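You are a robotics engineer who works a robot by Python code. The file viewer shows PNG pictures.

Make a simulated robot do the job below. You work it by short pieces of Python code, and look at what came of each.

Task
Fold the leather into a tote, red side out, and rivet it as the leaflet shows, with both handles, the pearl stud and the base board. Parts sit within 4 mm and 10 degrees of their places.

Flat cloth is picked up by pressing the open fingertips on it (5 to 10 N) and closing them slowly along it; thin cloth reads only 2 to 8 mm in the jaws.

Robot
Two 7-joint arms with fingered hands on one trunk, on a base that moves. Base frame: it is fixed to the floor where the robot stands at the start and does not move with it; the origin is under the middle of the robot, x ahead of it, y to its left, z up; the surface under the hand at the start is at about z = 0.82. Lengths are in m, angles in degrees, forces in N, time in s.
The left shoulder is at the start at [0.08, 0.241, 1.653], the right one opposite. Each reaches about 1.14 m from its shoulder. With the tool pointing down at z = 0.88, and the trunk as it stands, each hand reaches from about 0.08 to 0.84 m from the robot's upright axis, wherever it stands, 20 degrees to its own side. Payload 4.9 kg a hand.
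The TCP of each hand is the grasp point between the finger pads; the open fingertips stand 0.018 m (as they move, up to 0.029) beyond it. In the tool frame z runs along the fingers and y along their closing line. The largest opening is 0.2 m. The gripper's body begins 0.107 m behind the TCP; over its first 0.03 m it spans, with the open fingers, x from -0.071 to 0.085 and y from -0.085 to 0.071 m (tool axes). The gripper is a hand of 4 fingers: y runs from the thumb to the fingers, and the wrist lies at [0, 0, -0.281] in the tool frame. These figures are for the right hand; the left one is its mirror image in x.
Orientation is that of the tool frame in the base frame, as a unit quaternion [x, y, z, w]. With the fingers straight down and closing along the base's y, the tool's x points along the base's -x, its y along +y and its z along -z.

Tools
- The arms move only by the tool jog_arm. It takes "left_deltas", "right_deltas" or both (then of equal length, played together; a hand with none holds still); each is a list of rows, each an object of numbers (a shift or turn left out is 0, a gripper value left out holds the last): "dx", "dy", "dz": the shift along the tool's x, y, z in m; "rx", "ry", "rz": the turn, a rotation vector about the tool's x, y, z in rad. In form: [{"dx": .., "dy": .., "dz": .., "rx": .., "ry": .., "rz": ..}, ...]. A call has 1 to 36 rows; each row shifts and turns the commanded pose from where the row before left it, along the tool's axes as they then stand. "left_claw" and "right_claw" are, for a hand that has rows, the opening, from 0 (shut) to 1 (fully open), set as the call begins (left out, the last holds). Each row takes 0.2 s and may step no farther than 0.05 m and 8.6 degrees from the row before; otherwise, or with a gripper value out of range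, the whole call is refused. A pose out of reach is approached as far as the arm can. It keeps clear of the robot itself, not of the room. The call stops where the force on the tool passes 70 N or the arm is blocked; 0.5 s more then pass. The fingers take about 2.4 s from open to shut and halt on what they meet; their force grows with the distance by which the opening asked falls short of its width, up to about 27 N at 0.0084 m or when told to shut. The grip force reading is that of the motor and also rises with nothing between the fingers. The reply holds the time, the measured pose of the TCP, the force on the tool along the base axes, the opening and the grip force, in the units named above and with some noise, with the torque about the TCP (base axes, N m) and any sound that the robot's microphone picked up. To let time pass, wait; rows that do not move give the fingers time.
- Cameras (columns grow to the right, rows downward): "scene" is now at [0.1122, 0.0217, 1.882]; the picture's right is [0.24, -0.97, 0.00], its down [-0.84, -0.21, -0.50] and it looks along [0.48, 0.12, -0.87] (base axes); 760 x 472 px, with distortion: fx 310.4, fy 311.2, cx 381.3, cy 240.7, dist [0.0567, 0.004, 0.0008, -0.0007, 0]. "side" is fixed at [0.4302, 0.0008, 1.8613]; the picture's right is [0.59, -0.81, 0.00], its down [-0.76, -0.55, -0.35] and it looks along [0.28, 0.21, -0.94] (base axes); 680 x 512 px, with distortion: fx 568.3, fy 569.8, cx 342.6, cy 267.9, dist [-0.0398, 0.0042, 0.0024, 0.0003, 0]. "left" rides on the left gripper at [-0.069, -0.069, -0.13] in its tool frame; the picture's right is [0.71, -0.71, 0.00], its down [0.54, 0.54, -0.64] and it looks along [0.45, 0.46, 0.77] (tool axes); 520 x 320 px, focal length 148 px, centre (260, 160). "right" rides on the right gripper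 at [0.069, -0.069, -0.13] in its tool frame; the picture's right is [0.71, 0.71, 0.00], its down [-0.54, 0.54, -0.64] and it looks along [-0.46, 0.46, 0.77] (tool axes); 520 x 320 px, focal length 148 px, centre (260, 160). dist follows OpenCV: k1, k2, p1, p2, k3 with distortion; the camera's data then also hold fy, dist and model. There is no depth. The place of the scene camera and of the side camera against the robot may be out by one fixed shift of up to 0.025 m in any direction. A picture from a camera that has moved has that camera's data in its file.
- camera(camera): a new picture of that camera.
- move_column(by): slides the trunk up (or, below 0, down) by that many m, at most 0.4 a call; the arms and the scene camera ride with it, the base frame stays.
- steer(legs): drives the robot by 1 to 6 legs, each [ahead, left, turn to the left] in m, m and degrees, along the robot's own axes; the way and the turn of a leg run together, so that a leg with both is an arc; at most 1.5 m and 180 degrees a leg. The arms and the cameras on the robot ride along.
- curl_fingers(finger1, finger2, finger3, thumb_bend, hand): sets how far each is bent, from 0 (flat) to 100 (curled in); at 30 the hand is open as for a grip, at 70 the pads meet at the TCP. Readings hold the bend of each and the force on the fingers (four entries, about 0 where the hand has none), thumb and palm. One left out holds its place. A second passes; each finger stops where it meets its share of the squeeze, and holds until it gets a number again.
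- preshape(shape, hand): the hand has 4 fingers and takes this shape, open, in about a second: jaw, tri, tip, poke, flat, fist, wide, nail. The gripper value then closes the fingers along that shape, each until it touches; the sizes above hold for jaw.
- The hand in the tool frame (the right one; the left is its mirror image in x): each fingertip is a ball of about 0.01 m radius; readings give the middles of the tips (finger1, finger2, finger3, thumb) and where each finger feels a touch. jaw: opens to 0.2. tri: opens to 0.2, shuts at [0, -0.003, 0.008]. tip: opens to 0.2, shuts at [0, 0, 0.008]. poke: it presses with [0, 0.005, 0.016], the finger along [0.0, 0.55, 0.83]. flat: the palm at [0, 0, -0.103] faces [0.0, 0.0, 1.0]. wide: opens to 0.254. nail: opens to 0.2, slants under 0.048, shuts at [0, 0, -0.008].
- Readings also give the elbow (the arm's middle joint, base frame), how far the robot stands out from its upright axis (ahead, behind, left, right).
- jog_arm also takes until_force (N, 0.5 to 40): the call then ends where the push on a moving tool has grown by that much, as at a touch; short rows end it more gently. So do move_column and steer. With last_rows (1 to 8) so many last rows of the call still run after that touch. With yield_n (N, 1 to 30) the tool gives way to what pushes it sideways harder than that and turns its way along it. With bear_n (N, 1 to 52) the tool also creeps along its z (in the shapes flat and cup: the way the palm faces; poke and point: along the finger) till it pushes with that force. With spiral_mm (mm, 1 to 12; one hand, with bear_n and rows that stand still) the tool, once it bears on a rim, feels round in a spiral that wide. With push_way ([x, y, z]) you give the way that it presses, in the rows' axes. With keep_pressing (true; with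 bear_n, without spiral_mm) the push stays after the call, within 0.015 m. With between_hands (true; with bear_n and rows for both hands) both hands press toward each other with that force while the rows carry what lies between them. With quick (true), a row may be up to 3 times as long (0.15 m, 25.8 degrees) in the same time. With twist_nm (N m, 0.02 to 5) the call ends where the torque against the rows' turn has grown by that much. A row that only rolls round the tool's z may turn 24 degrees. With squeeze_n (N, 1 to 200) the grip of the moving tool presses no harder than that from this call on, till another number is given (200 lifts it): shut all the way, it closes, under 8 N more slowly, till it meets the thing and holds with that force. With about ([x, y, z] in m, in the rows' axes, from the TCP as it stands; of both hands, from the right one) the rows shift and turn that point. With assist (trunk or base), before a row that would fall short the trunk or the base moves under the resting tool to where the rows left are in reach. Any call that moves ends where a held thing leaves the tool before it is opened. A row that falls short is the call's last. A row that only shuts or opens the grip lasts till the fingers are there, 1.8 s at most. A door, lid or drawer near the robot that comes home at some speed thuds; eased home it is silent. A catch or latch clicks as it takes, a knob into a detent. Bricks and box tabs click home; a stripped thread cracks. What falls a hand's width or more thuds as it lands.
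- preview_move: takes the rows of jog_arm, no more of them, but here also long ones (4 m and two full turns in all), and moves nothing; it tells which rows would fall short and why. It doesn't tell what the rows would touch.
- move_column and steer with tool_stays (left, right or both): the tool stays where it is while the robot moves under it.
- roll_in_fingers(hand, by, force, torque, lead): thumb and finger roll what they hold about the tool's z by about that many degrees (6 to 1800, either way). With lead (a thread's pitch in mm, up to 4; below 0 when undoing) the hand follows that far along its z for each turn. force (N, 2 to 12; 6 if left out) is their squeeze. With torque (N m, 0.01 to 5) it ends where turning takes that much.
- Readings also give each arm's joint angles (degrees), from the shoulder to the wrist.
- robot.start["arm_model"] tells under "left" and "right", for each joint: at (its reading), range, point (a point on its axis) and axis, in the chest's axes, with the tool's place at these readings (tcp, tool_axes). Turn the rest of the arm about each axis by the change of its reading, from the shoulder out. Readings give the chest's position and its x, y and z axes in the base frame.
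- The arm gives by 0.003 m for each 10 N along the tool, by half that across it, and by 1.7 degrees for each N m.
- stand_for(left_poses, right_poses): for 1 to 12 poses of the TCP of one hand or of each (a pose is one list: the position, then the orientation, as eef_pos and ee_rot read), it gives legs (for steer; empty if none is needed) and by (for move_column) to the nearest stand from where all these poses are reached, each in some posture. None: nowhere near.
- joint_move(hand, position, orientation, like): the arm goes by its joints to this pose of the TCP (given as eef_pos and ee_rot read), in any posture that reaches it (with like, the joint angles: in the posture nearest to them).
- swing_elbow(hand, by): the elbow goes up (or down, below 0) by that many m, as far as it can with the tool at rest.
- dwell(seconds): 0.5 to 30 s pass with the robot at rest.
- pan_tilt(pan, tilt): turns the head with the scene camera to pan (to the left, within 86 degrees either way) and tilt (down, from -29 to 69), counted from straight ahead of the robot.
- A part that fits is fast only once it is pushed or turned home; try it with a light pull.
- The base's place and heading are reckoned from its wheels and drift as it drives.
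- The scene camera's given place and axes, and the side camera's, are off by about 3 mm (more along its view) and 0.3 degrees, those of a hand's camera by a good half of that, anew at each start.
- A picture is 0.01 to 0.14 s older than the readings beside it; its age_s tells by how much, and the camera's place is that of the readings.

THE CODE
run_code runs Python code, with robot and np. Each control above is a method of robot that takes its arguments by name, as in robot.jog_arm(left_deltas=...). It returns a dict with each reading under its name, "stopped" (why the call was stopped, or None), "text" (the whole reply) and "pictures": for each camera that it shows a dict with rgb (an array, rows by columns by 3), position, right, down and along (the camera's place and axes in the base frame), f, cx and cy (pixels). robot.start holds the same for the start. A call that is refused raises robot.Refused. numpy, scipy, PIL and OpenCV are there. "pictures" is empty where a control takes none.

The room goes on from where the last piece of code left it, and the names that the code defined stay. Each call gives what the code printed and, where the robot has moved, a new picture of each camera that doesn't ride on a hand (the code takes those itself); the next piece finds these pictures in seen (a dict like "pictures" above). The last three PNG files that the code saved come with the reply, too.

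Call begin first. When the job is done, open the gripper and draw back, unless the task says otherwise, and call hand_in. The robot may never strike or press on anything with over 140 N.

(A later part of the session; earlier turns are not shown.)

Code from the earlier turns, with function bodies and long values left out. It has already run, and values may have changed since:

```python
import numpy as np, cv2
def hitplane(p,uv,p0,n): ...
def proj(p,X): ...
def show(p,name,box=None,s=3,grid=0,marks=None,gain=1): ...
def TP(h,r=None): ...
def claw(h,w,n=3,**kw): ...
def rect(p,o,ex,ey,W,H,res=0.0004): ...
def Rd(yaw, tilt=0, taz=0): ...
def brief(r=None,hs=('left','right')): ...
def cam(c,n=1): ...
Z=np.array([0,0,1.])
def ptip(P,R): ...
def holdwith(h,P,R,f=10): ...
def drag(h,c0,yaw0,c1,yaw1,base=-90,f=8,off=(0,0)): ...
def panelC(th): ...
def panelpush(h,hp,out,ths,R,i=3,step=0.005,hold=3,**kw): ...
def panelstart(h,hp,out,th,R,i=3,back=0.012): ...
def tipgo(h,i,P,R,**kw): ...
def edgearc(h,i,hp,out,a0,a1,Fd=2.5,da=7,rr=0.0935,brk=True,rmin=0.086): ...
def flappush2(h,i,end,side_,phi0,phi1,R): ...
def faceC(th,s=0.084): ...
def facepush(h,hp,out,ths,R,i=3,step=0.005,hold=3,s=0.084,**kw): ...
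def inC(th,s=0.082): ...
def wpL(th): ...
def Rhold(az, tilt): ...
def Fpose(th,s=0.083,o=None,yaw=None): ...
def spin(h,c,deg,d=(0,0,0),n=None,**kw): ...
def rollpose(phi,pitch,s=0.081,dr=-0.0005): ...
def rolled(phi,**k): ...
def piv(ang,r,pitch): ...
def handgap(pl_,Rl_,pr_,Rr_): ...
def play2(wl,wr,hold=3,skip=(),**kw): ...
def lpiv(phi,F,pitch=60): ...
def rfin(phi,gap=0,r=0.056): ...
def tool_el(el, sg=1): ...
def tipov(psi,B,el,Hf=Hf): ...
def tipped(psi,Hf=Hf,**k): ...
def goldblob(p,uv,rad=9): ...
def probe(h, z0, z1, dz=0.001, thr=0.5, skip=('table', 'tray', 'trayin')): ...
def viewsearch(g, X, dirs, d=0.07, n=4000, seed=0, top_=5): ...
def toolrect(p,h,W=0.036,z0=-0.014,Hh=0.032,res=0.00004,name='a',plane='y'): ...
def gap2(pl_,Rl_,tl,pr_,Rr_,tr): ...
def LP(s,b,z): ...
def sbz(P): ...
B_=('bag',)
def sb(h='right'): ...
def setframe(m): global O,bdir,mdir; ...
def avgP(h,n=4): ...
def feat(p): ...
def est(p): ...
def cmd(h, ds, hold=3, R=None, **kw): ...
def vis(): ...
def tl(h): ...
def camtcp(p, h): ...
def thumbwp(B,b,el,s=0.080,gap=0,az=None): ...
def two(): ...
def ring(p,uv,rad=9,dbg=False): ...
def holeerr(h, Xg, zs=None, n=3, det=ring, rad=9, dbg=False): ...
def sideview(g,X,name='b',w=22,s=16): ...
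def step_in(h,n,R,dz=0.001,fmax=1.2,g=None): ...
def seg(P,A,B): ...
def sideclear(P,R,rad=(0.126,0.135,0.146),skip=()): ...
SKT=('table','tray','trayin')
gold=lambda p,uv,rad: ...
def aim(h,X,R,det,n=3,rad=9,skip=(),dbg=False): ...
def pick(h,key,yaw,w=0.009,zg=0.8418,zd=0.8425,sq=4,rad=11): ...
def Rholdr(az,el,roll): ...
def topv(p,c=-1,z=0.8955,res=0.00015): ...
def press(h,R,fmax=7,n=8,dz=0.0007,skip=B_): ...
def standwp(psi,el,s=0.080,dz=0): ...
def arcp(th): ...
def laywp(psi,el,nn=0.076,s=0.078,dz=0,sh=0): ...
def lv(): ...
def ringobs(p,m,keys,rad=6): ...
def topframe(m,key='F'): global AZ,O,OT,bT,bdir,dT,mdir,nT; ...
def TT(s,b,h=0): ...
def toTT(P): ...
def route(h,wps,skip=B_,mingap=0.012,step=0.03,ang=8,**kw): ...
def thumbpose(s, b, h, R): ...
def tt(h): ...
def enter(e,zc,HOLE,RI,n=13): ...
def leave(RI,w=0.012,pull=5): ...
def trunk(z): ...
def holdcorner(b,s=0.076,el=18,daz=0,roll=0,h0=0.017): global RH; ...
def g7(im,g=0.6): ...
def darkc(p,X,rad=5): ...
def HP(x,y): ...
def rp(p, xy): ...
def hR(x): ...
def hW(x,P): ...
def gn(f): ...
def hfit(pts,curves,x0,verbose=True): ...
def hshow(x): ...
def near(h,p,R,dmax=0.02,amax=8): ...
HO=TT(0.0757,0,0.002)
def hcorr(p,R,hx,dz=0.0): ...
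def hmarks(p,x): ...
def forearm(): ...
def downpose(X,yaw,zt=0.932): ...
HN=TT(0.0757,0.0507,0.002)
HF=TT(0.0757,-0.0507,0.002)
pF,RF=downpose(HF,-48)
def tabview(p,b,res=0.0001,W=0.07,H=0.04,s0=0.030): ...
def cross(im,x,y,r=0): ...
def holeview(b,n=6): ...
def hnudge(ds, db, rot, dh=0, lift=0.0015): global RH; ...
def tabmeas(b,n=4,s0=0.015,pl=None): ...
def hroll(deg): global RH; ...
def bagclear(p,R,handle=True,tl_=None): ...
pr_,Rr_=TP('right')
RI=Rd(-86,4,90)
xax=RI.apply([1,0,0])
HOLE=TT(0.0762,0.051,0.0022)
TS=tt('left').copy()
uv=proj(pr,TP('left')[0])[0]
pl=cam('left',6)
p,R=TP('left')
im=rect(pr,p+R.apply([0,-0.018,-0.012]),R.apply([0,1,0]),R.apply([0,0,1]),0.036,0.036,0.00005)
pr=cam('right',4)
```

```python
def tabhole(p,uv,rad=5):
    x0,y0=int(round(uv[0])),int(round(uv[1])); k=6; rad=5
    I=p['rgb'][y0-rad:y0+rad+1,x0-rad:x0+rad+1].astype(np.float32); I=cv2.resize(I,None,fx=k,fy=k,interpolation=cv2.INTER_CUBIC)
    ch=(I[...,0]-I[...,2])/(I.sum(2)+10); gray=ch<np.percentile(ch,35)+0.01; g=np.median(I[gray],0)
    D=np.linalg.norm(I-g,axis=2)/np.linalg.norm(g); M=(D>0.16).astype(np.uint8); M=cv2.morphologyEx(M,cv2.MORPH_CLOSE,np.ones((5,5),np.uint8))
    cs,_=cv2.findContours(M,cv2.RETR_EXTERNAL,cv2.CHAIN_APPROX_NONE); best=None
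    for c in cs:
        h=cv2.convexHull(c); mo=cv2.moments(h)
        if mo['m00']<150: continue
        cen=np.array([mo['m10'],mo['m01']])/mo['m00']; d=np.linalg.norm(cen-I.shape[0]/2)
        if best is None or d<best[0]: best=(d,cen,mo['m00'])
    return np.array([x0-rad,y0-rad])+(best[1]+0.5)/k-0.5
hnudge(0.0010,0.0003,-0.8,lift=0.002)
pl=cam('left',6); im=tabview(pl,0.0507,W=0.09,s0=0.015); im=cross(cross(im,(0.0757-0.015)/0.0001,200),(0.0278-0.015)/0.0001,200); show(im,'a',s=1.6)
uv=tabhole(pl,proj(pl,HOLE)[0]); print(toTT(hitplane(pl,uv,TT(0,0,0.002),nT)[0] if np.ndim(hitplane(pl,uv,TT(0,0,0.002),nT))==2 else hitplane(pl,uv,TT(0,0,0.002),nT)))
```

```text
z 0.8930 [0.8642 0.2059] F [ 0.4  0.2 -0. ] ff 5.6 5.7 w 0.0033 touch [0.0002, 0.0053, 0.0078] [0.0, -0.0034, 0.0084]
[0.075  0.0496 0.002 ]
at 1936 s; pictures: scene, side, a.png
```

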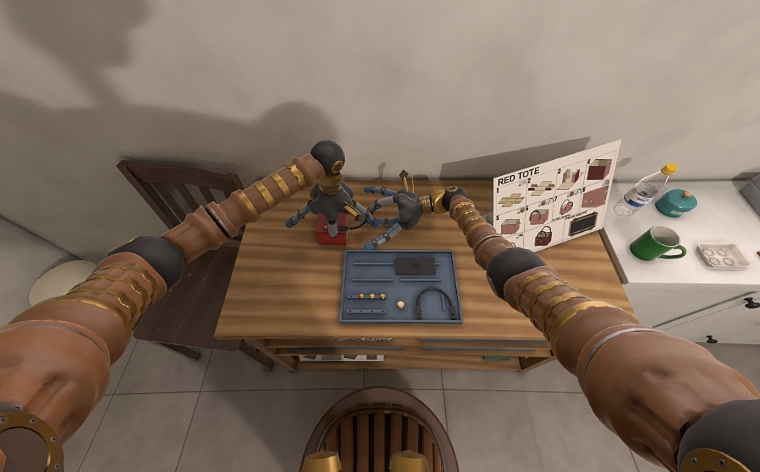

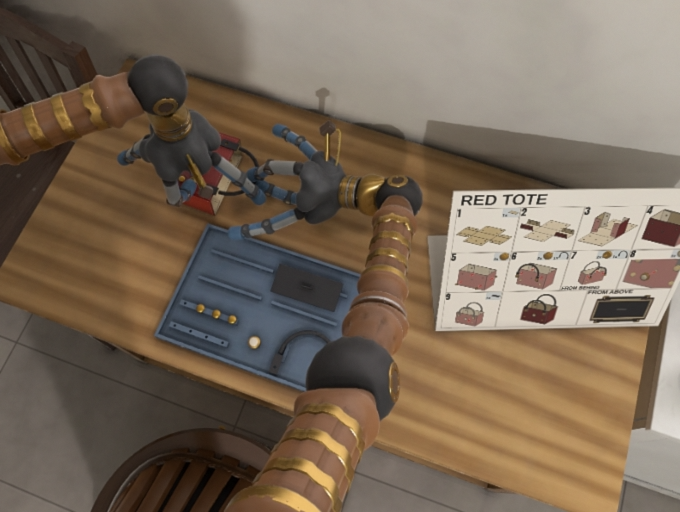

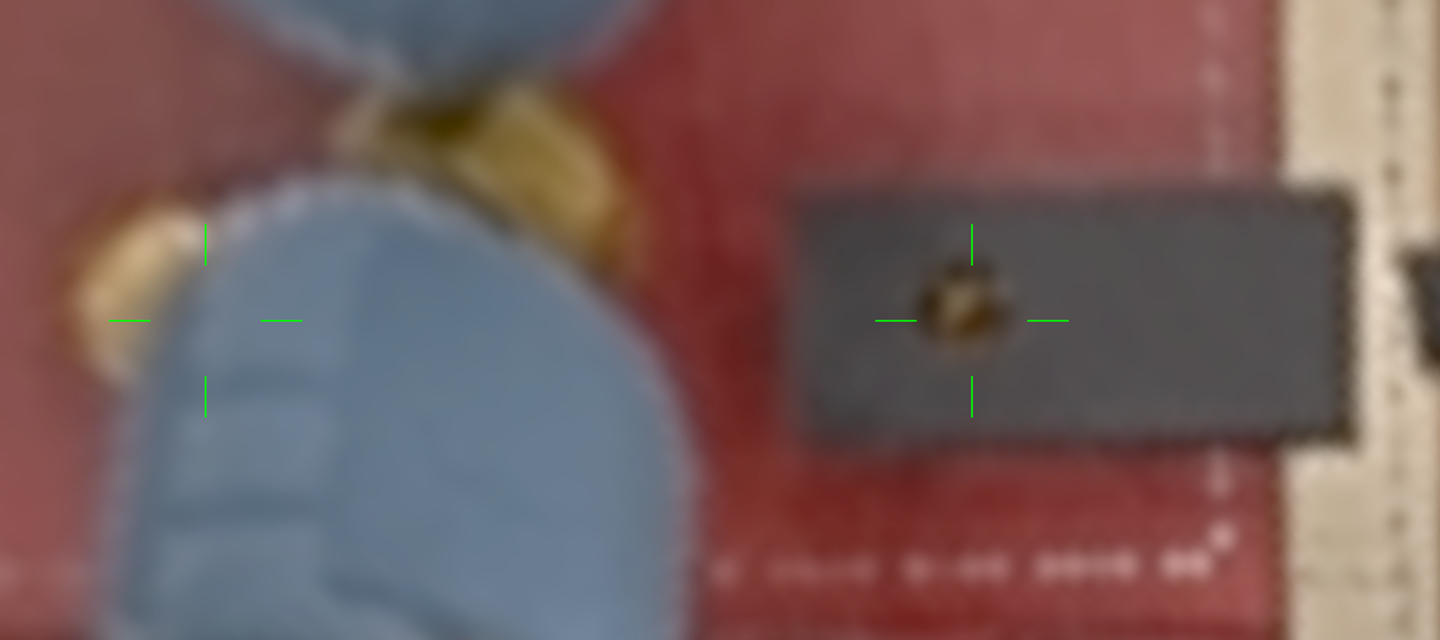

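```python
def enter(e,zc,HOLE,RI,n=13,lev=0.0095,start=0.0155):
    e2=np.array(e)-RI.apply([0,0,lev])[:2]; assert np.linalg.norm(e2)<0.025
    cmd('left',[np.r_[e2/3,0]]*3+[(0,0,HOLE[2]+start-zc)],R=RI,skip=B_)
    step_in('left',n,RI)
HOLE=TT(0.0755,0.050,0.003)
e,zc=aim('left',HOLE,RI,tabhole,n=4,skip=B_,dbg=True)
enter(e+(dT*0.0002+bT*0.0002)[:2],zc,HOLE,RI,n=15,lev=0.0115,start=0.0165)
pr=cam('right',4); uv=proj(pr,TP('left')[0])[0]; show(pr,'b',(uv[0]-35,uv[1]-25,uv[0]+35,uv[1]+35),12,gain=1.5)
```

```text
aim [[3.0, -19.0], [2.7, -18.3], [2.8, -20.7], [4.1, -18.5]] [0.8147 0.2957 0.8976] 0.9207
z 0.9128 [0.8154 0.2937] F [-0.  -0.1 -0.4] ff 3.3 3.5 side 0.1 0.0 w 0.0072 | other [0.0, 6.1, 0.1, 0.0, 5.9] [-0.1 -0.2 -0. ]
z 0.9128 [0.8154 0.2937] F [-0.  -0.   0.1] ff 2.8 2.8 side 0.0 0.1 w 0.0078 | other [0.0, 5.9, 0.1, 0.0, 6.0] [ 0.1  0.  -0. ]
z 0.9108 [0.8138 0.2938] F [-0.1 -0.3 -0.1] ff 3.1 2.9 side 0.0 0.0 w 0.0078 | other [0.1, 5.9, 0.0, 0.1, 5.9] [ 0.2 -0.  -0.2]
z 0.9093 [0.8137 0.2928] F [-0.   0.1 -0. ] ff 3.2 3.3 side 0.1 0.0 w 0.0079 | other [0.0, 5.7, 0.0, 0.0, 5.5] [ 0.2 -0.1 -0. ]
z 0.9087 [0.8146 0.2936] F [-0.3  0.  -0. ] ff 3.2 3.2 side 0.0 0.0 w 0.0079 | other [0.0, 5.7, 0.0, 0.0, 5.6] [ 0.1 -0.2  0.1]
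z 0.9063 [0.8145 0.294 ] F [-0.3  0.3 -0. ] ff 3.4 3.5 side 0.0 0.0 w 0.0079 | other [0.0, 5.6, 0.1, 0.0, 5.6] [ 0.1 -0.1 -0.1]
z 0.9069 [0.8138 0.2935] F [0.1 0.2 0.7] ff 3.9 3.7 side 0.0 0.0 w 0.008 | other [0.0, 5.7, 0.1, 0.1, 5.6] [-0.1 -0.1  0. ]
z 0.9069 [0.8143 0.2922] F [0.  0.  0.3] ff 3.5 3.6 side 0.0 0.1 w 0.008 | other [0.0, 5.3, 0.0, 0.0, 5.3] [ 0.3 -0.2 -0.1]
z 0.9042 [0.813  0.2947] F [ 0.  -0.3  1.3] ff 4.2 3.9 side 0.1 0.1 w 0.0081 | other [0.0, 5.3, 0.1, 0.0, 5.3] [-0.4  0.4 -0.2]
at 1953 s; pictures: scene, side, a.png, b.png
```

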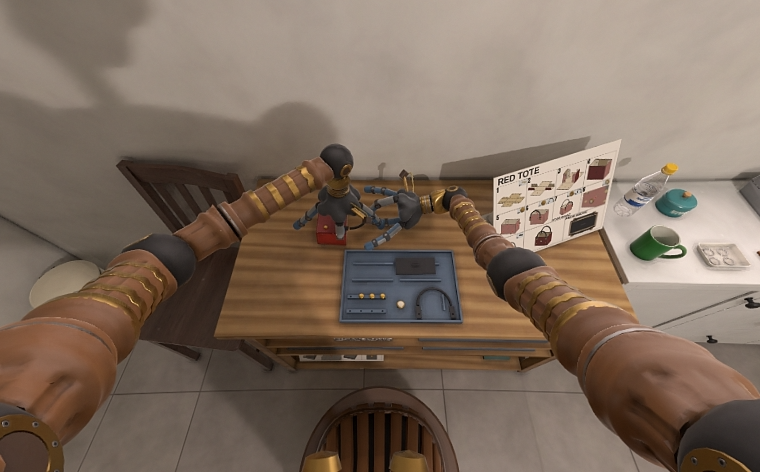

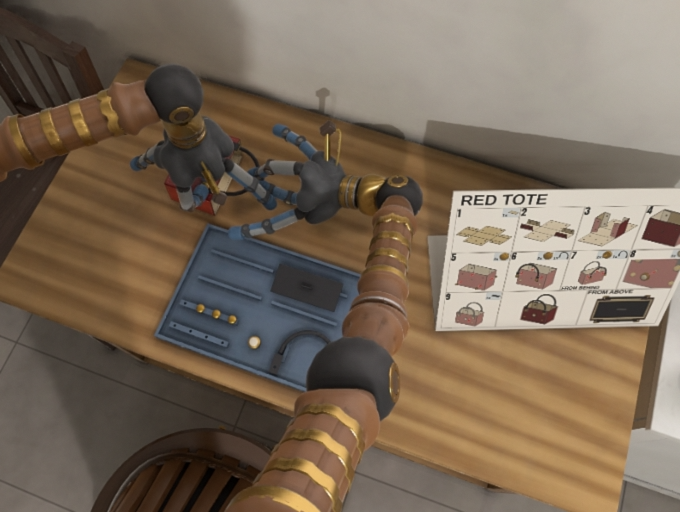

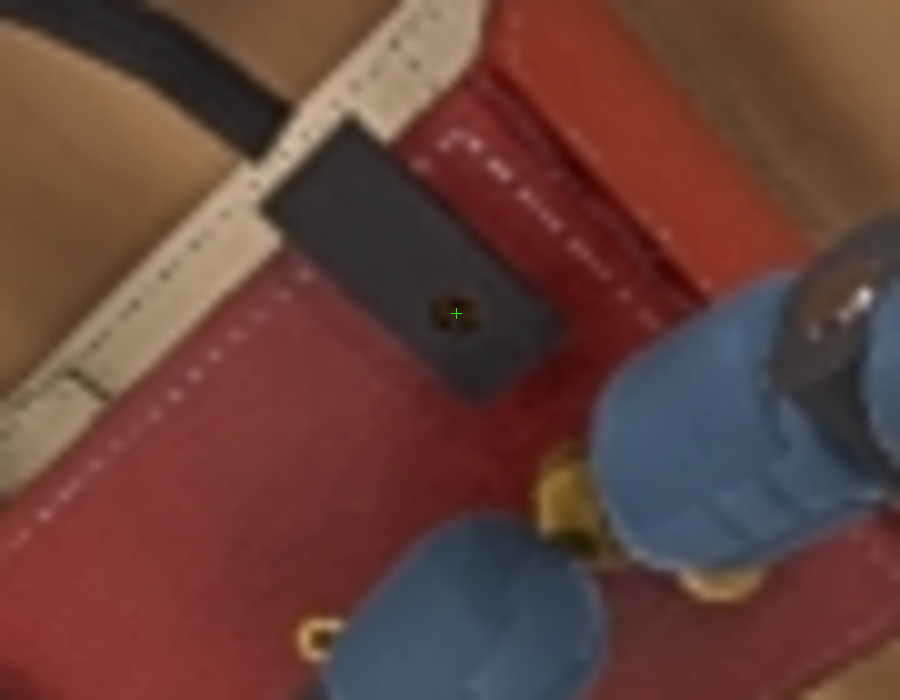

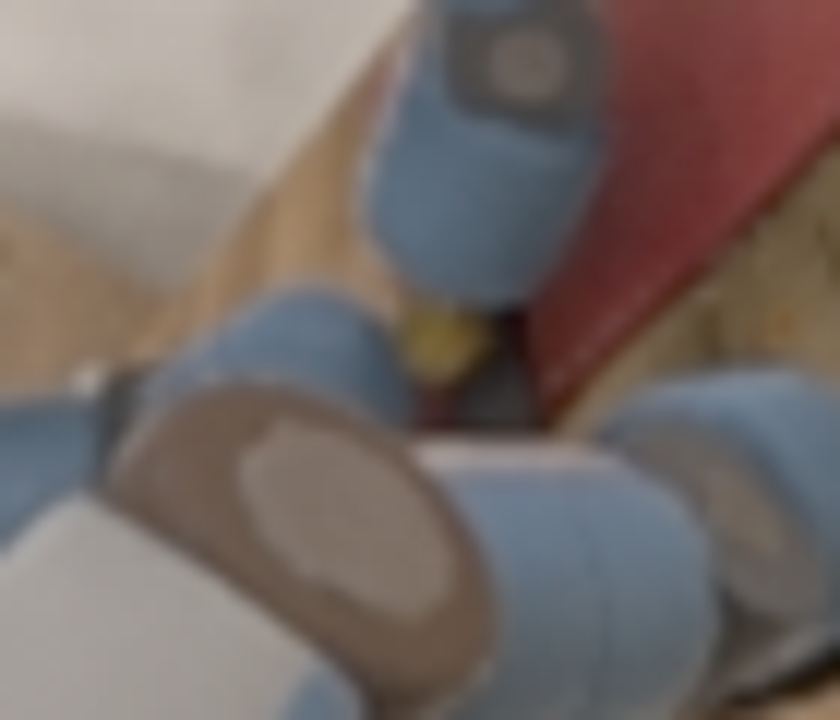

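```python
step_in('left',6,RI,dz=0.0008,fmax=2.8); tl('left')
pr=cam('right',4); uv=proj(pr,TP('left')[0])[0]; show(pr,'b',(uv[0]-35,uv[1]-25,uv[0]+35,uv[1]+35),10,gain=1.5)
pl=cam('left',4); show(pl,'a',(200,90,320,200),8,gain=1.5)
```

```text
z 0.9050 [0.8125 0.2939] F [ 0.6 -0.3  4.2] ff 6.3 5.0 side 0.0 0.0 w 0.0083 | other [0.0, 5.4, 0.0, 0.1, 5.5] [ 0.1 -0.  -0.1]
z 0.9050 [0.8125 0.2939] F [ 0.6 -0.3  4.2] ff 6.3 5.0 w 0.0083 touch [-0.0002, 0.0077, 0.0002] [0.0001, -0.0067, 0.001]
at 1954 s; pictures: scene, side, b.png, a.png
```

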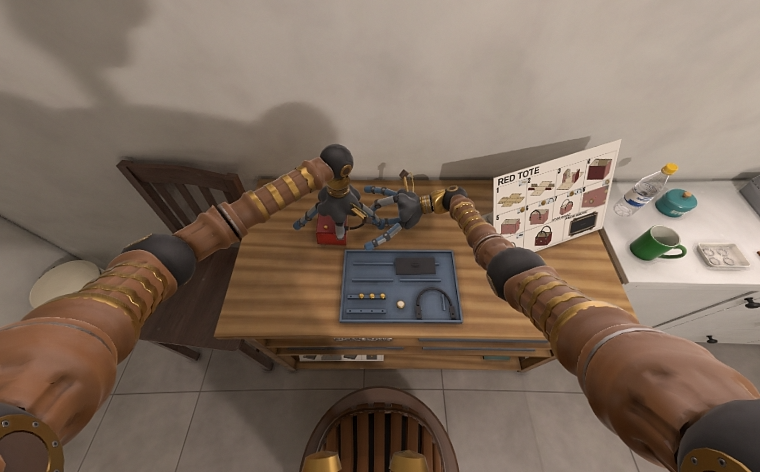

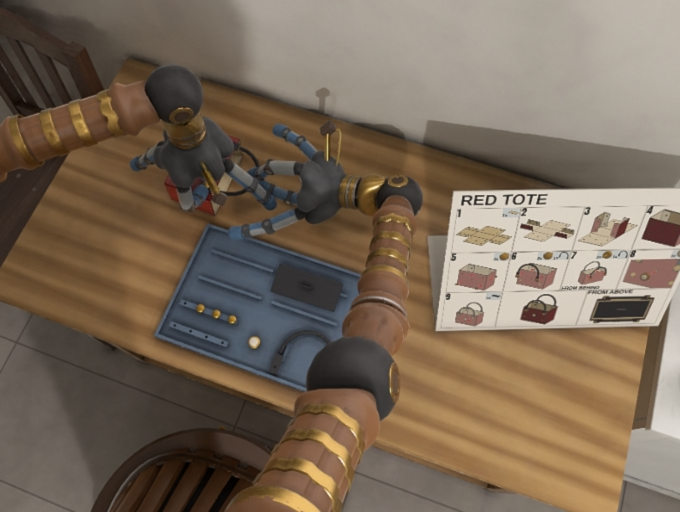

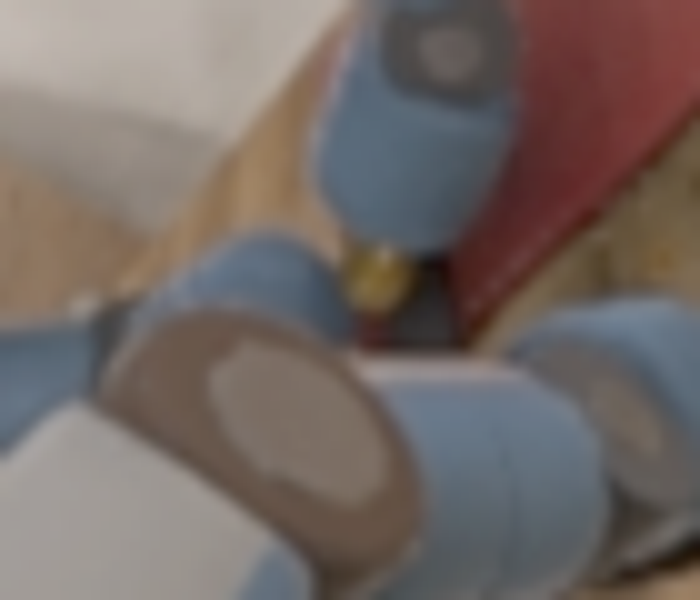

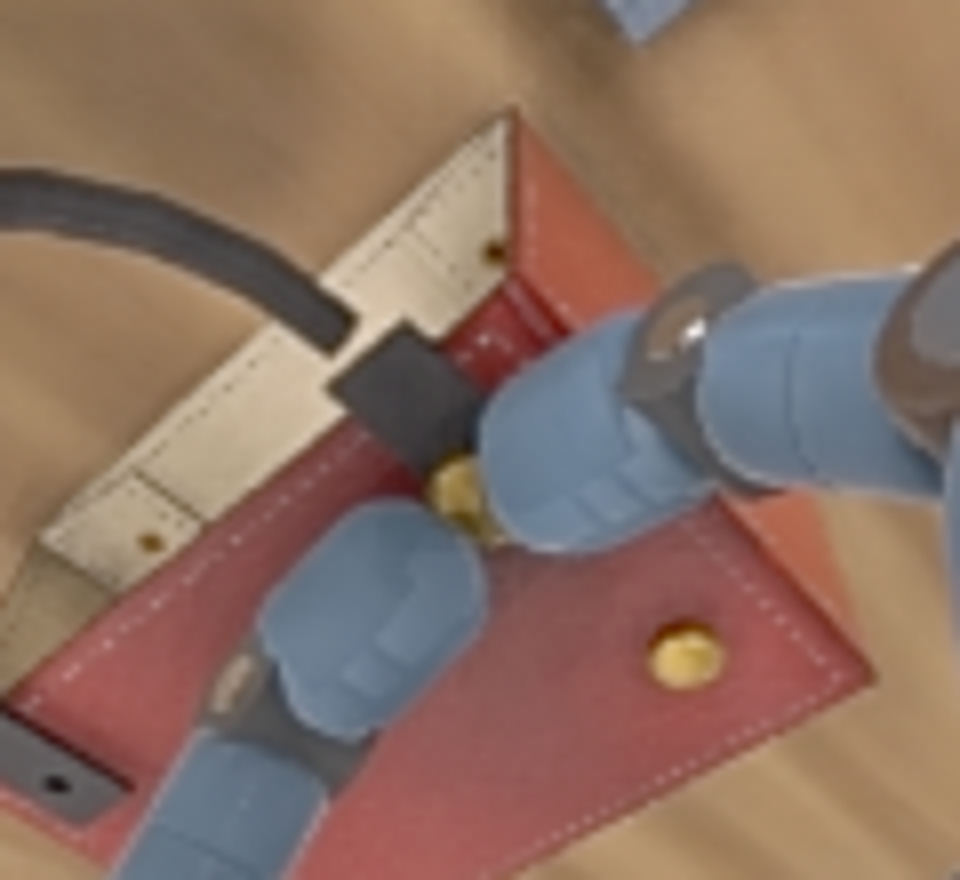

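```python
cmd('left',[(0,0,0.0013)],R=RI,hold=4,skip=B_); tl('left')
cmd('left',[bT*0.0012],R=RI,hold=4,skip=B_); tl('left')
step_in('left',6,RI,dz=0.0007,fmax=2.2); tl('left')
pl=cam('left',4); show(pl,'a',(200,90,320,200),8,gain=1.5)
```

```text
z 0.9053 [0.8125 0.2939] F [ 0.4 -0.   1. ] ff 3.4 3.4 w 0.0072 touch [0.0006, 0.0082, 0.0009] [0.0001, -0.0077, 0.0016]
z 0.9063 [0.8133 0.2939] F [ 0.7 -0.1  0.1] ff 3.4 3.1 w 0.0074 touch [0.0008, 0.0086, 0.0006] [-0.0009, -0.007, 0.0005]
z 0.9046 [0.8126 0.2942] F [-0.1  0.   1.2] ff 4.3 4.2 side 0.1 0.0 w 0.0084 | other [0.0, 5.7, 0.1, 0.1, 5.6] [ 0.1  0.5 -0. ]
z 0.9043 [0.8122 0.2929] F [-0.   0.1  1.4] ff 4.3 3.9 side 0.0 0.0 w 0.0084 | other [0.1, 5.6, 0.0, 0.0, 5.7] [-0.2 -0.  -0.3]
z 0.9043 [0.8121 0.2935] F [ 0.6 -0.4  2.4] ff 4.7 4.1 side 0.1 0.0 w 0.0084 | other [0.1, 5.8, 0.1, 0.0, 5.7] [-0.1  0.3  0.2]
z 0.9043 [0.8121 0.2935] F [ 0.6 -0.4  2.4] ff 4.7 4.1 w 0.0084 touch [0.0, 0.008, -0.0001] [0.0, -0.0065, -0.0001]
at 1960 s; pictures: scene, side, a.png
```

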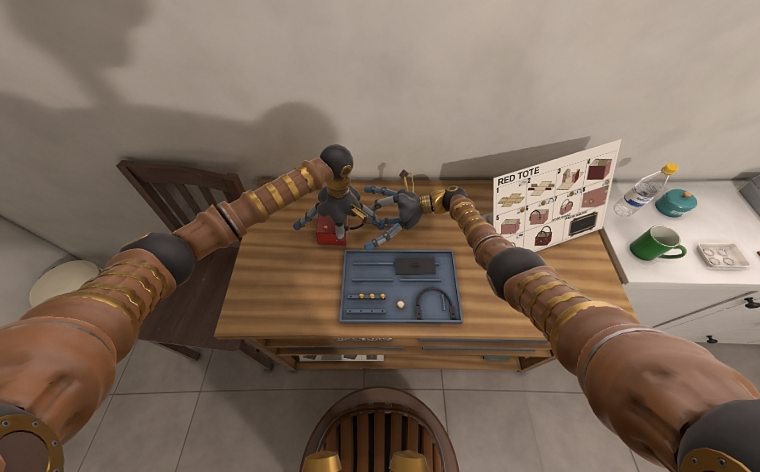

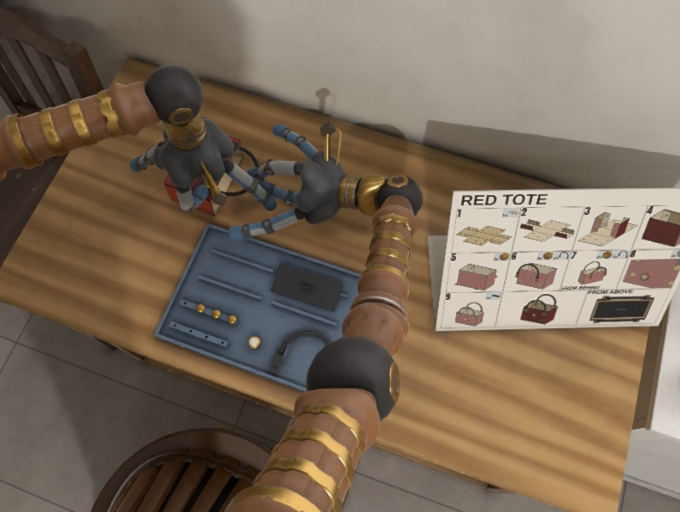

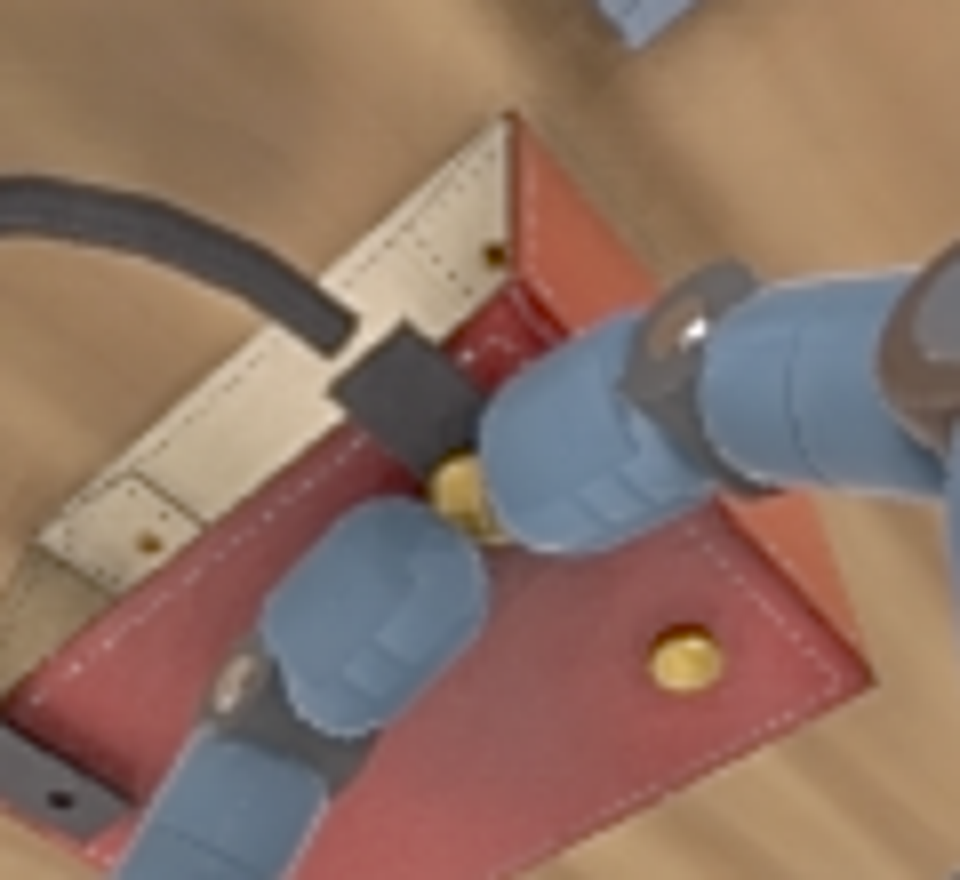

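```python
ok=press('left',RI,fmax=6.5,n=5,dz=0.0006); print(ok)
pl=cam('left',4); show(pl,'a',(200,90,320,200),8,gain=1.5)
pr=cam('right',6); p,R=TP('left'); im=rect(pr,p+R.apply([0,-0.018,-0.012]),R.apply([0,1,0]),R.apply([0,0,1]),0.036,0.036,0.00005); show(g7(im,0.5),'b',s=1)
```

```text
z 0.9043 [0.8131 0.2932] F [ 1.4 -0.4  4.2] ff 6.5 4.3 w 0.0085 touch [0.0002, 0.0081, -0.0004] [-0.0002, -0.0068, -0.0007]
z 0.9026 [0.8129 0.2923] F [ 0.1 -0.8  2.8] ff 4.8 4.5 w 0.0092 touch [0.0015, 0.0067, -0.0001] [-0.0002, -0.0072, 0.001]
z 0.9016 [0.8117 0.2934] F [-0.2 -0.5  0.8] ff 3.6 3.3 w 0.0088 touch [0.0005, 0.0082, 0.0007] [-0.0006, -0.007, -0.0002]
z 0.9014 [0.8118 0.2936] F [-0.4  0.   2.3] ff 4.5 4.5 w 0.0086 touch [0.0005, 0.0074, -0.0001] [-0.001, -0.0082, -0.0006]
z 0.9014 [0.8118 0.2936] F [-0.4 -0.1  2.1] ff 4.7 4.6 w 0.0086 touch [0.0009, 0.0074, 0.0002] [-0.0012, -0.0079, 0.0]
False
at 1965 s; pictures: scene, side, a.png, b.png
```

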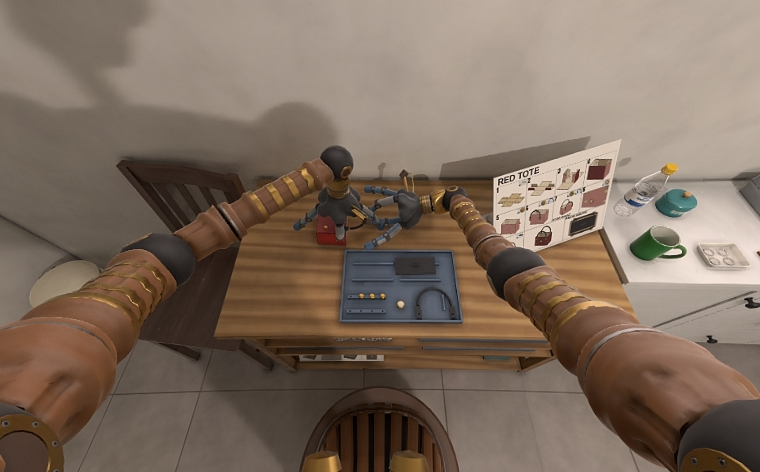

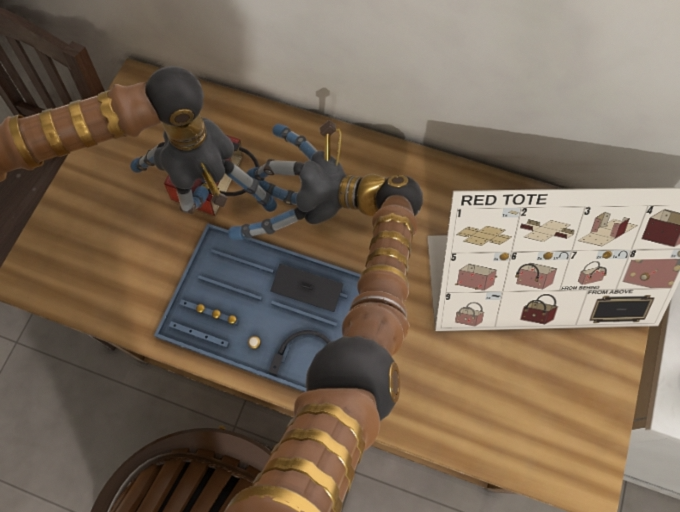

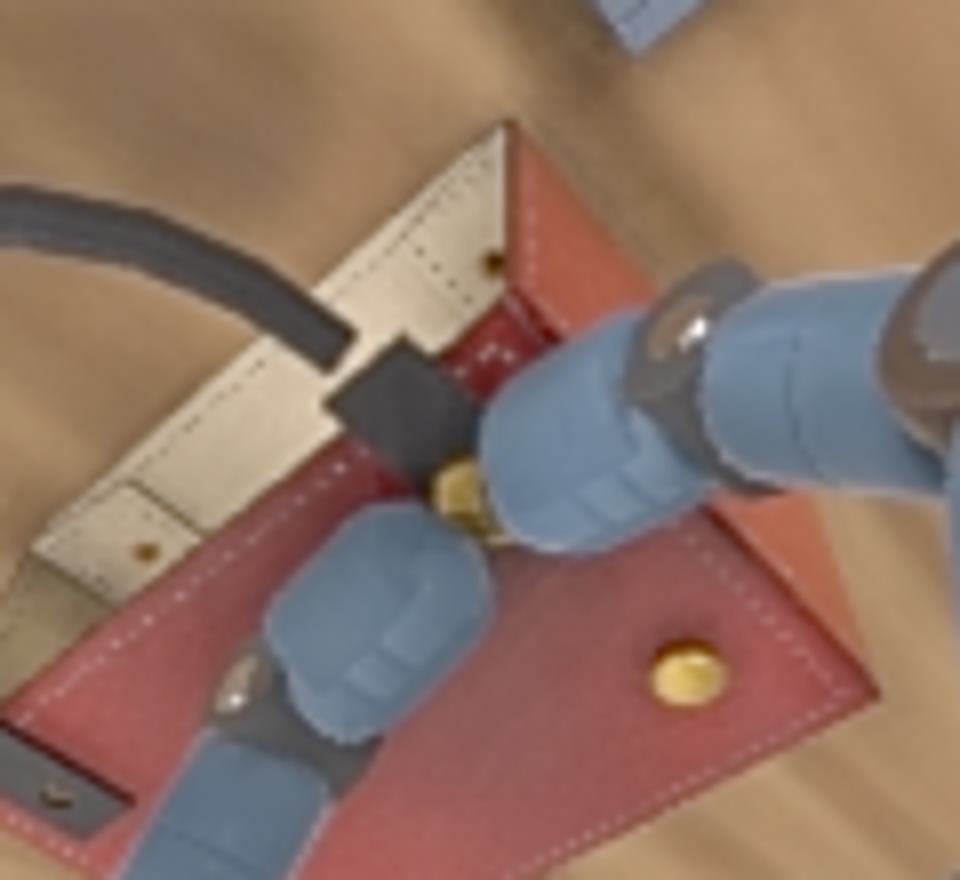

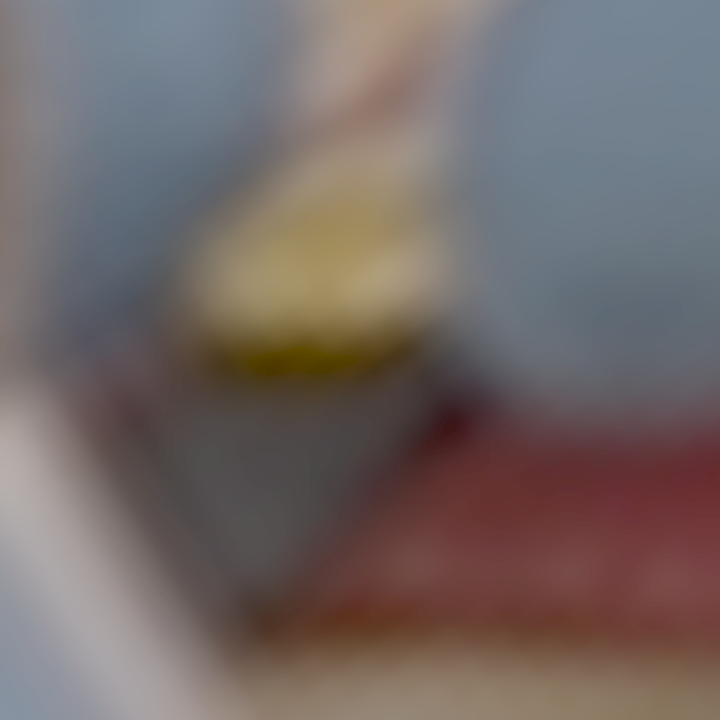

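```python
ok=press('left',RI,fmax=7.5,n=5,dz=0.0006); print(ok); tl('right')
```

```text
>>heard: snap
z 0.9013 [0.8118 0.2937] F [-1.1  0.2  4.9] ff 5.7 6.3 w 0.0088 touch [0.0011, 0.0067, 0.0001] [-0.0013, -0.0082, 0.0]
True
z 0.8931 [0.8642 0.2054] F [ 0.2  0.4 -0.3] ff 5.6 5.3 w 0.0031 touch [0.0006, 0.0046, 0.0083] [-0.0003, -0.0033, 0.0083]
at 1967 s; pictures: scene, side
```

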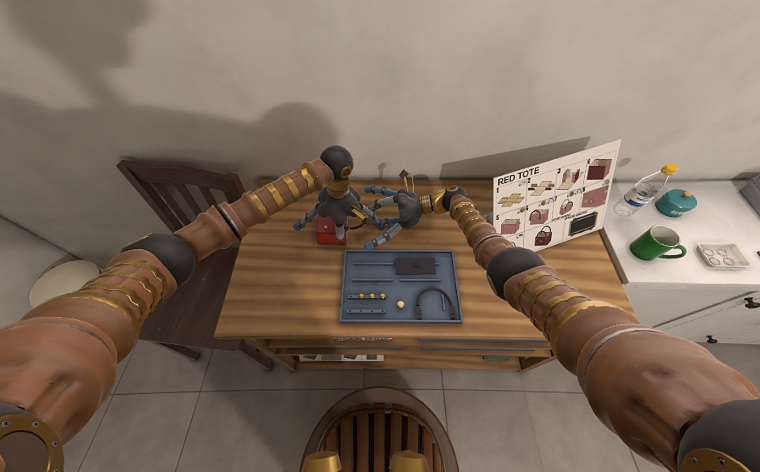

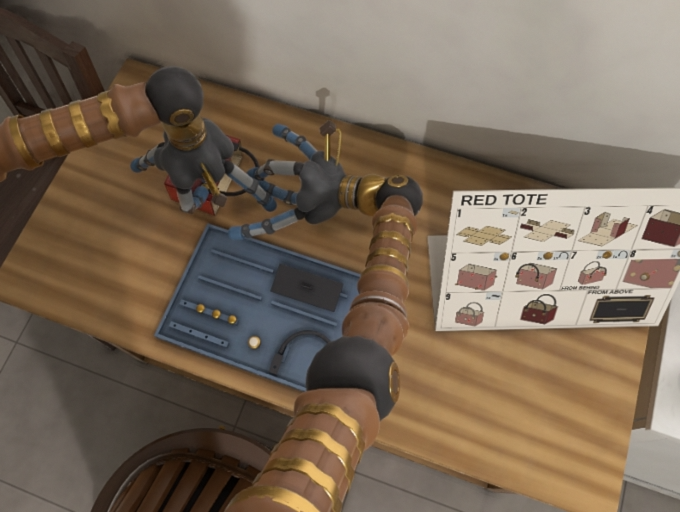

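```python
def leave(RI,w=0.012,pull=4,back=0.0008,path=None):
    for i in range(pull): cmd('left',[(0,0,0.0008)],R=RI,hold=3,skip=B_)
    tl('left')
    cmd('left',[(0,0,-back)],R=RI,hold=2,skip=B_)
    claw('left',w,n=4,skip=B_+('other',))
    cmd('left',path or [(0,0,0.004),(0,0.002,0.006),(0,0.006,0.008),(0,0.015,0.012),(0,0.02,0.01),(0,0.02,0.005)],R=RI,skip=B_)
leave(RI,w=0.0135); tl('right')
route('left',[((0.80,0.42,0.95),Rd(-86,4,0))])
pl=cam('left',3); c=proj(pl,TT(0.07,0,0))[0]; show(pl,'b',(c[0]-70,c[1]-55,c[0]+70,c[1]+55),6,gain=1.4)
route('left',[((0.62,0.44,0.94),Rd(-78,10,0)),((0.60,0.33,0.905),Rd(-78,3,0)),((0.60,0.245,0.885),Rd(-78))],skip=B_+SKT)
R=pick('left','l1',-78,w=0.0125,rad=13)
```

```text
z 0.9033 [0.813  0.2942] F [ 0.  -0.4 -0.3] ff 2.7 2.9 w 0.0087 touch [0.0003, 0.0074, 0.0016] [-0.0007, -0.0079, -0.0005]
z 0.8930 [0.8645 0.2057] F [-0.4 -0.2  0. ] ff 6.1 6.1 w 0.0033 touch [-0.0002, 0.0039, 0.0084] [0.0003, -0.0039, 0.0082]
route gap 0.033
route gap 0.081
aim [[3.0, -16.9], [3.8, -18.1], [3.7, -18.0]] [0.6047 0.2231 0.8425] 0.857
z 0.8424 [0.6041 0.2234] F [-0.1  0.1  0. ] ff 0.1 0.0 w 0.013 touch None None
z 0.8417 [0.6035 0.222 ] F [-0.4  0.3  2.4] ff 5.4 5.8 w 0.0065 touch [0.0001, 0.0077, 0.0009] [0.0013, -0.0072, -0.0001]
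[0.0, 5.4, 0.0, 0.1, 5.8, 0.0]
z 0.8761 [0.6035 0.2239] F [-0.5  0.   0.4] ff 4.3 4.4 w 0.0064 touch [0.0012, 0.0086, 0.0012] [0.0011, -0.0073, 0.0016]
at 1991 s; pictures: scene, side, b.png, a.png
```

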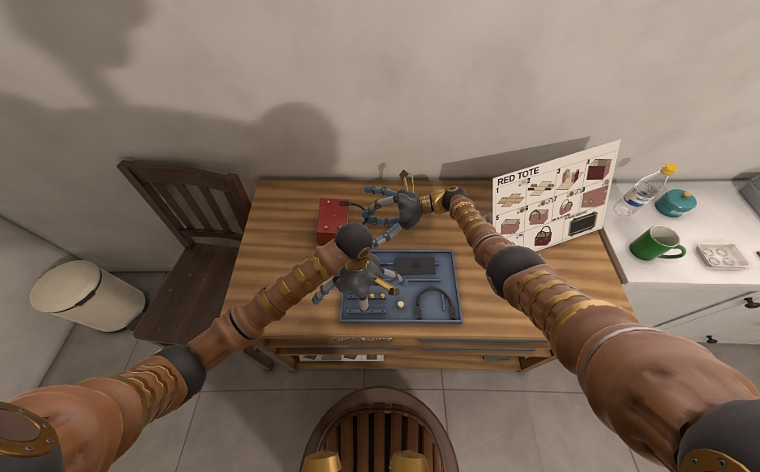

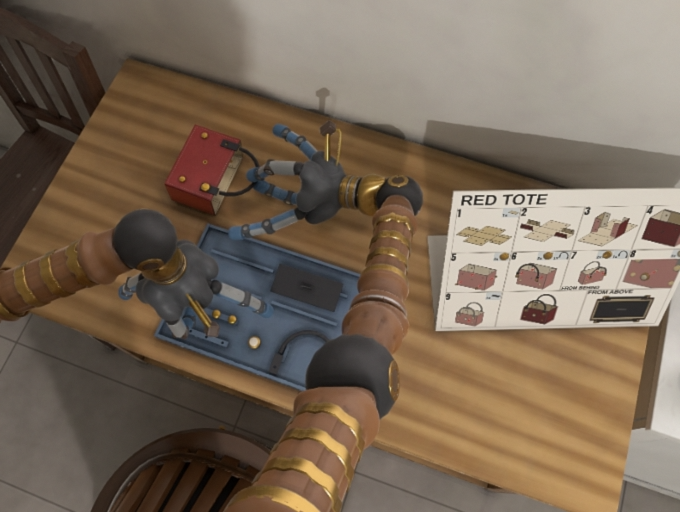

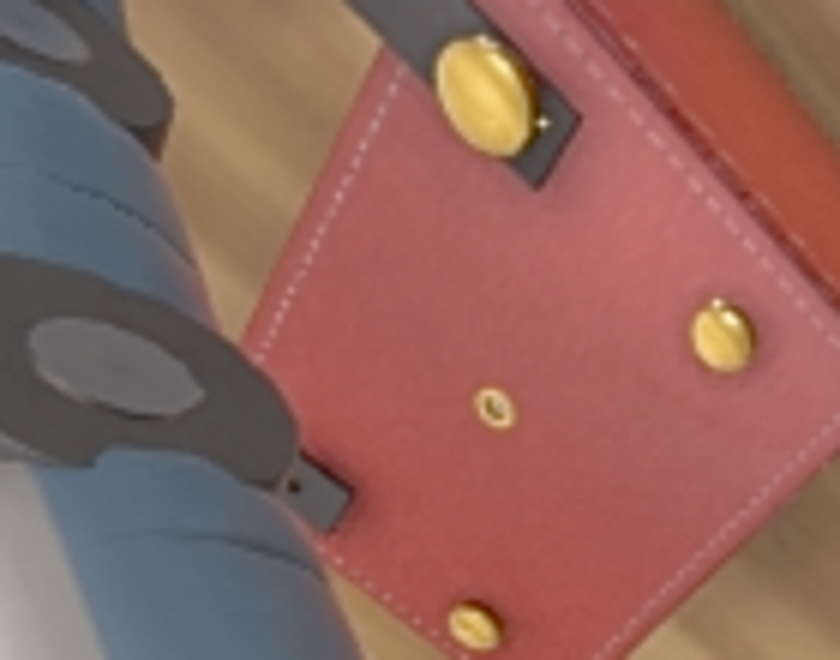

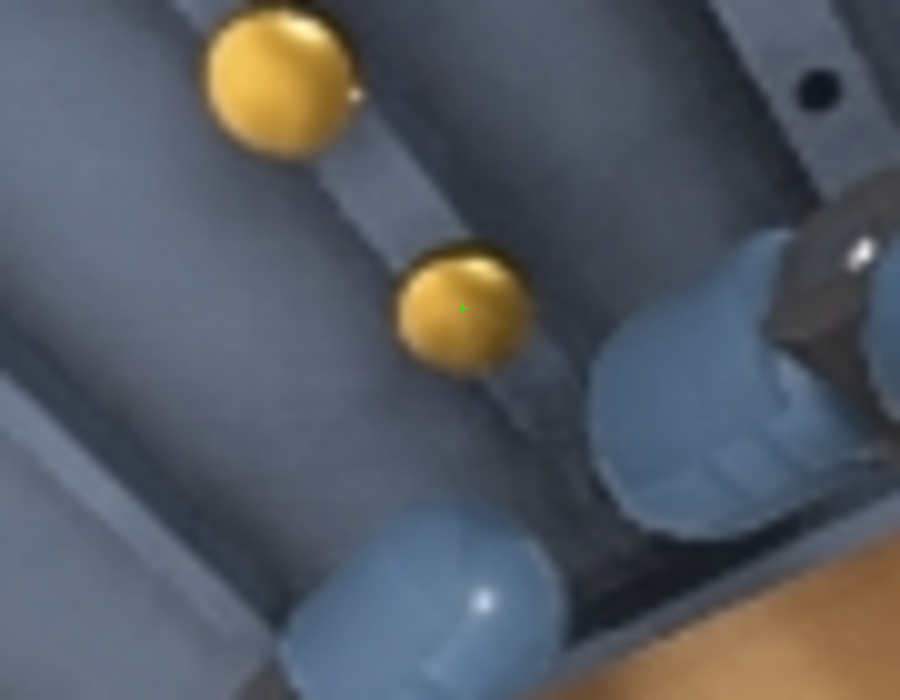

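```python
route('left',[((0.60,0.33,0.905),Rd(-78,3,0)),((0.63,0.44,0.94),Rd(-80,8,0)),((0.78,0.47,0.95),Rd(-75,4,0)),((0.91,0.43,0.94),Rd(-55)),(pF,RF)],skip=B_+SKT,step=0.025)
show(holeview(-0.0507),'a',s=1.6); tl('right'); tl('left')
pr=cam('right',4); show(pr,'b',(200,50,340,180),7,gain=1.5,marks=hmarks(pr,np.r_[HO,0,0,0]))
pr_,Rr_=TP('right')
for y in range(-108,-76,4):
    R=Rd(y,4,90); X=HF+Z*0.0035; print(y,round(handgap(X,R,pr_,Rr_),3),round(gap2(X,R,TS,pr_,Rr_,tt('right')),3),[float(v) for v in bagclear(X,R)],end=' | ')
```

```text
route gap 0.063
z 0.8924 [0.8648 0.2065] F [-0.   0.  -0.4] ff 5.5 5.4 w 0.0033 touch [0.0003, 0.0052, 0.0087] [0.0005, -0.0037, 0.0078]
z 0.9343 [0.9213 0.377 ] F [ 0.4 -0.3 -0. ] ff 3.9 3.7 w 0.0061 touch [0.002, 0.0081, 0.0019] [0.0015, -0.0067, 0.0014]
-108 -0.006 -0.007 [0.026, 0.038] | -104 0.001 -0.001 [0.03, 0.037] | -100 0.008 0.006 [0.034, 0.038] | -96 0.015 0.013 [0.038, 0.039] | -92 0.023 0.017 [0.042, 0.039] | -88 0.016 0.009 [0.046, 0.04] | -84 0.009 0.003 [0.05, 0.039] | -80 0.003 -0.007 [0.054, 0.038] |
at 1997 s; pictures: scene, side, a.png, b.png
```

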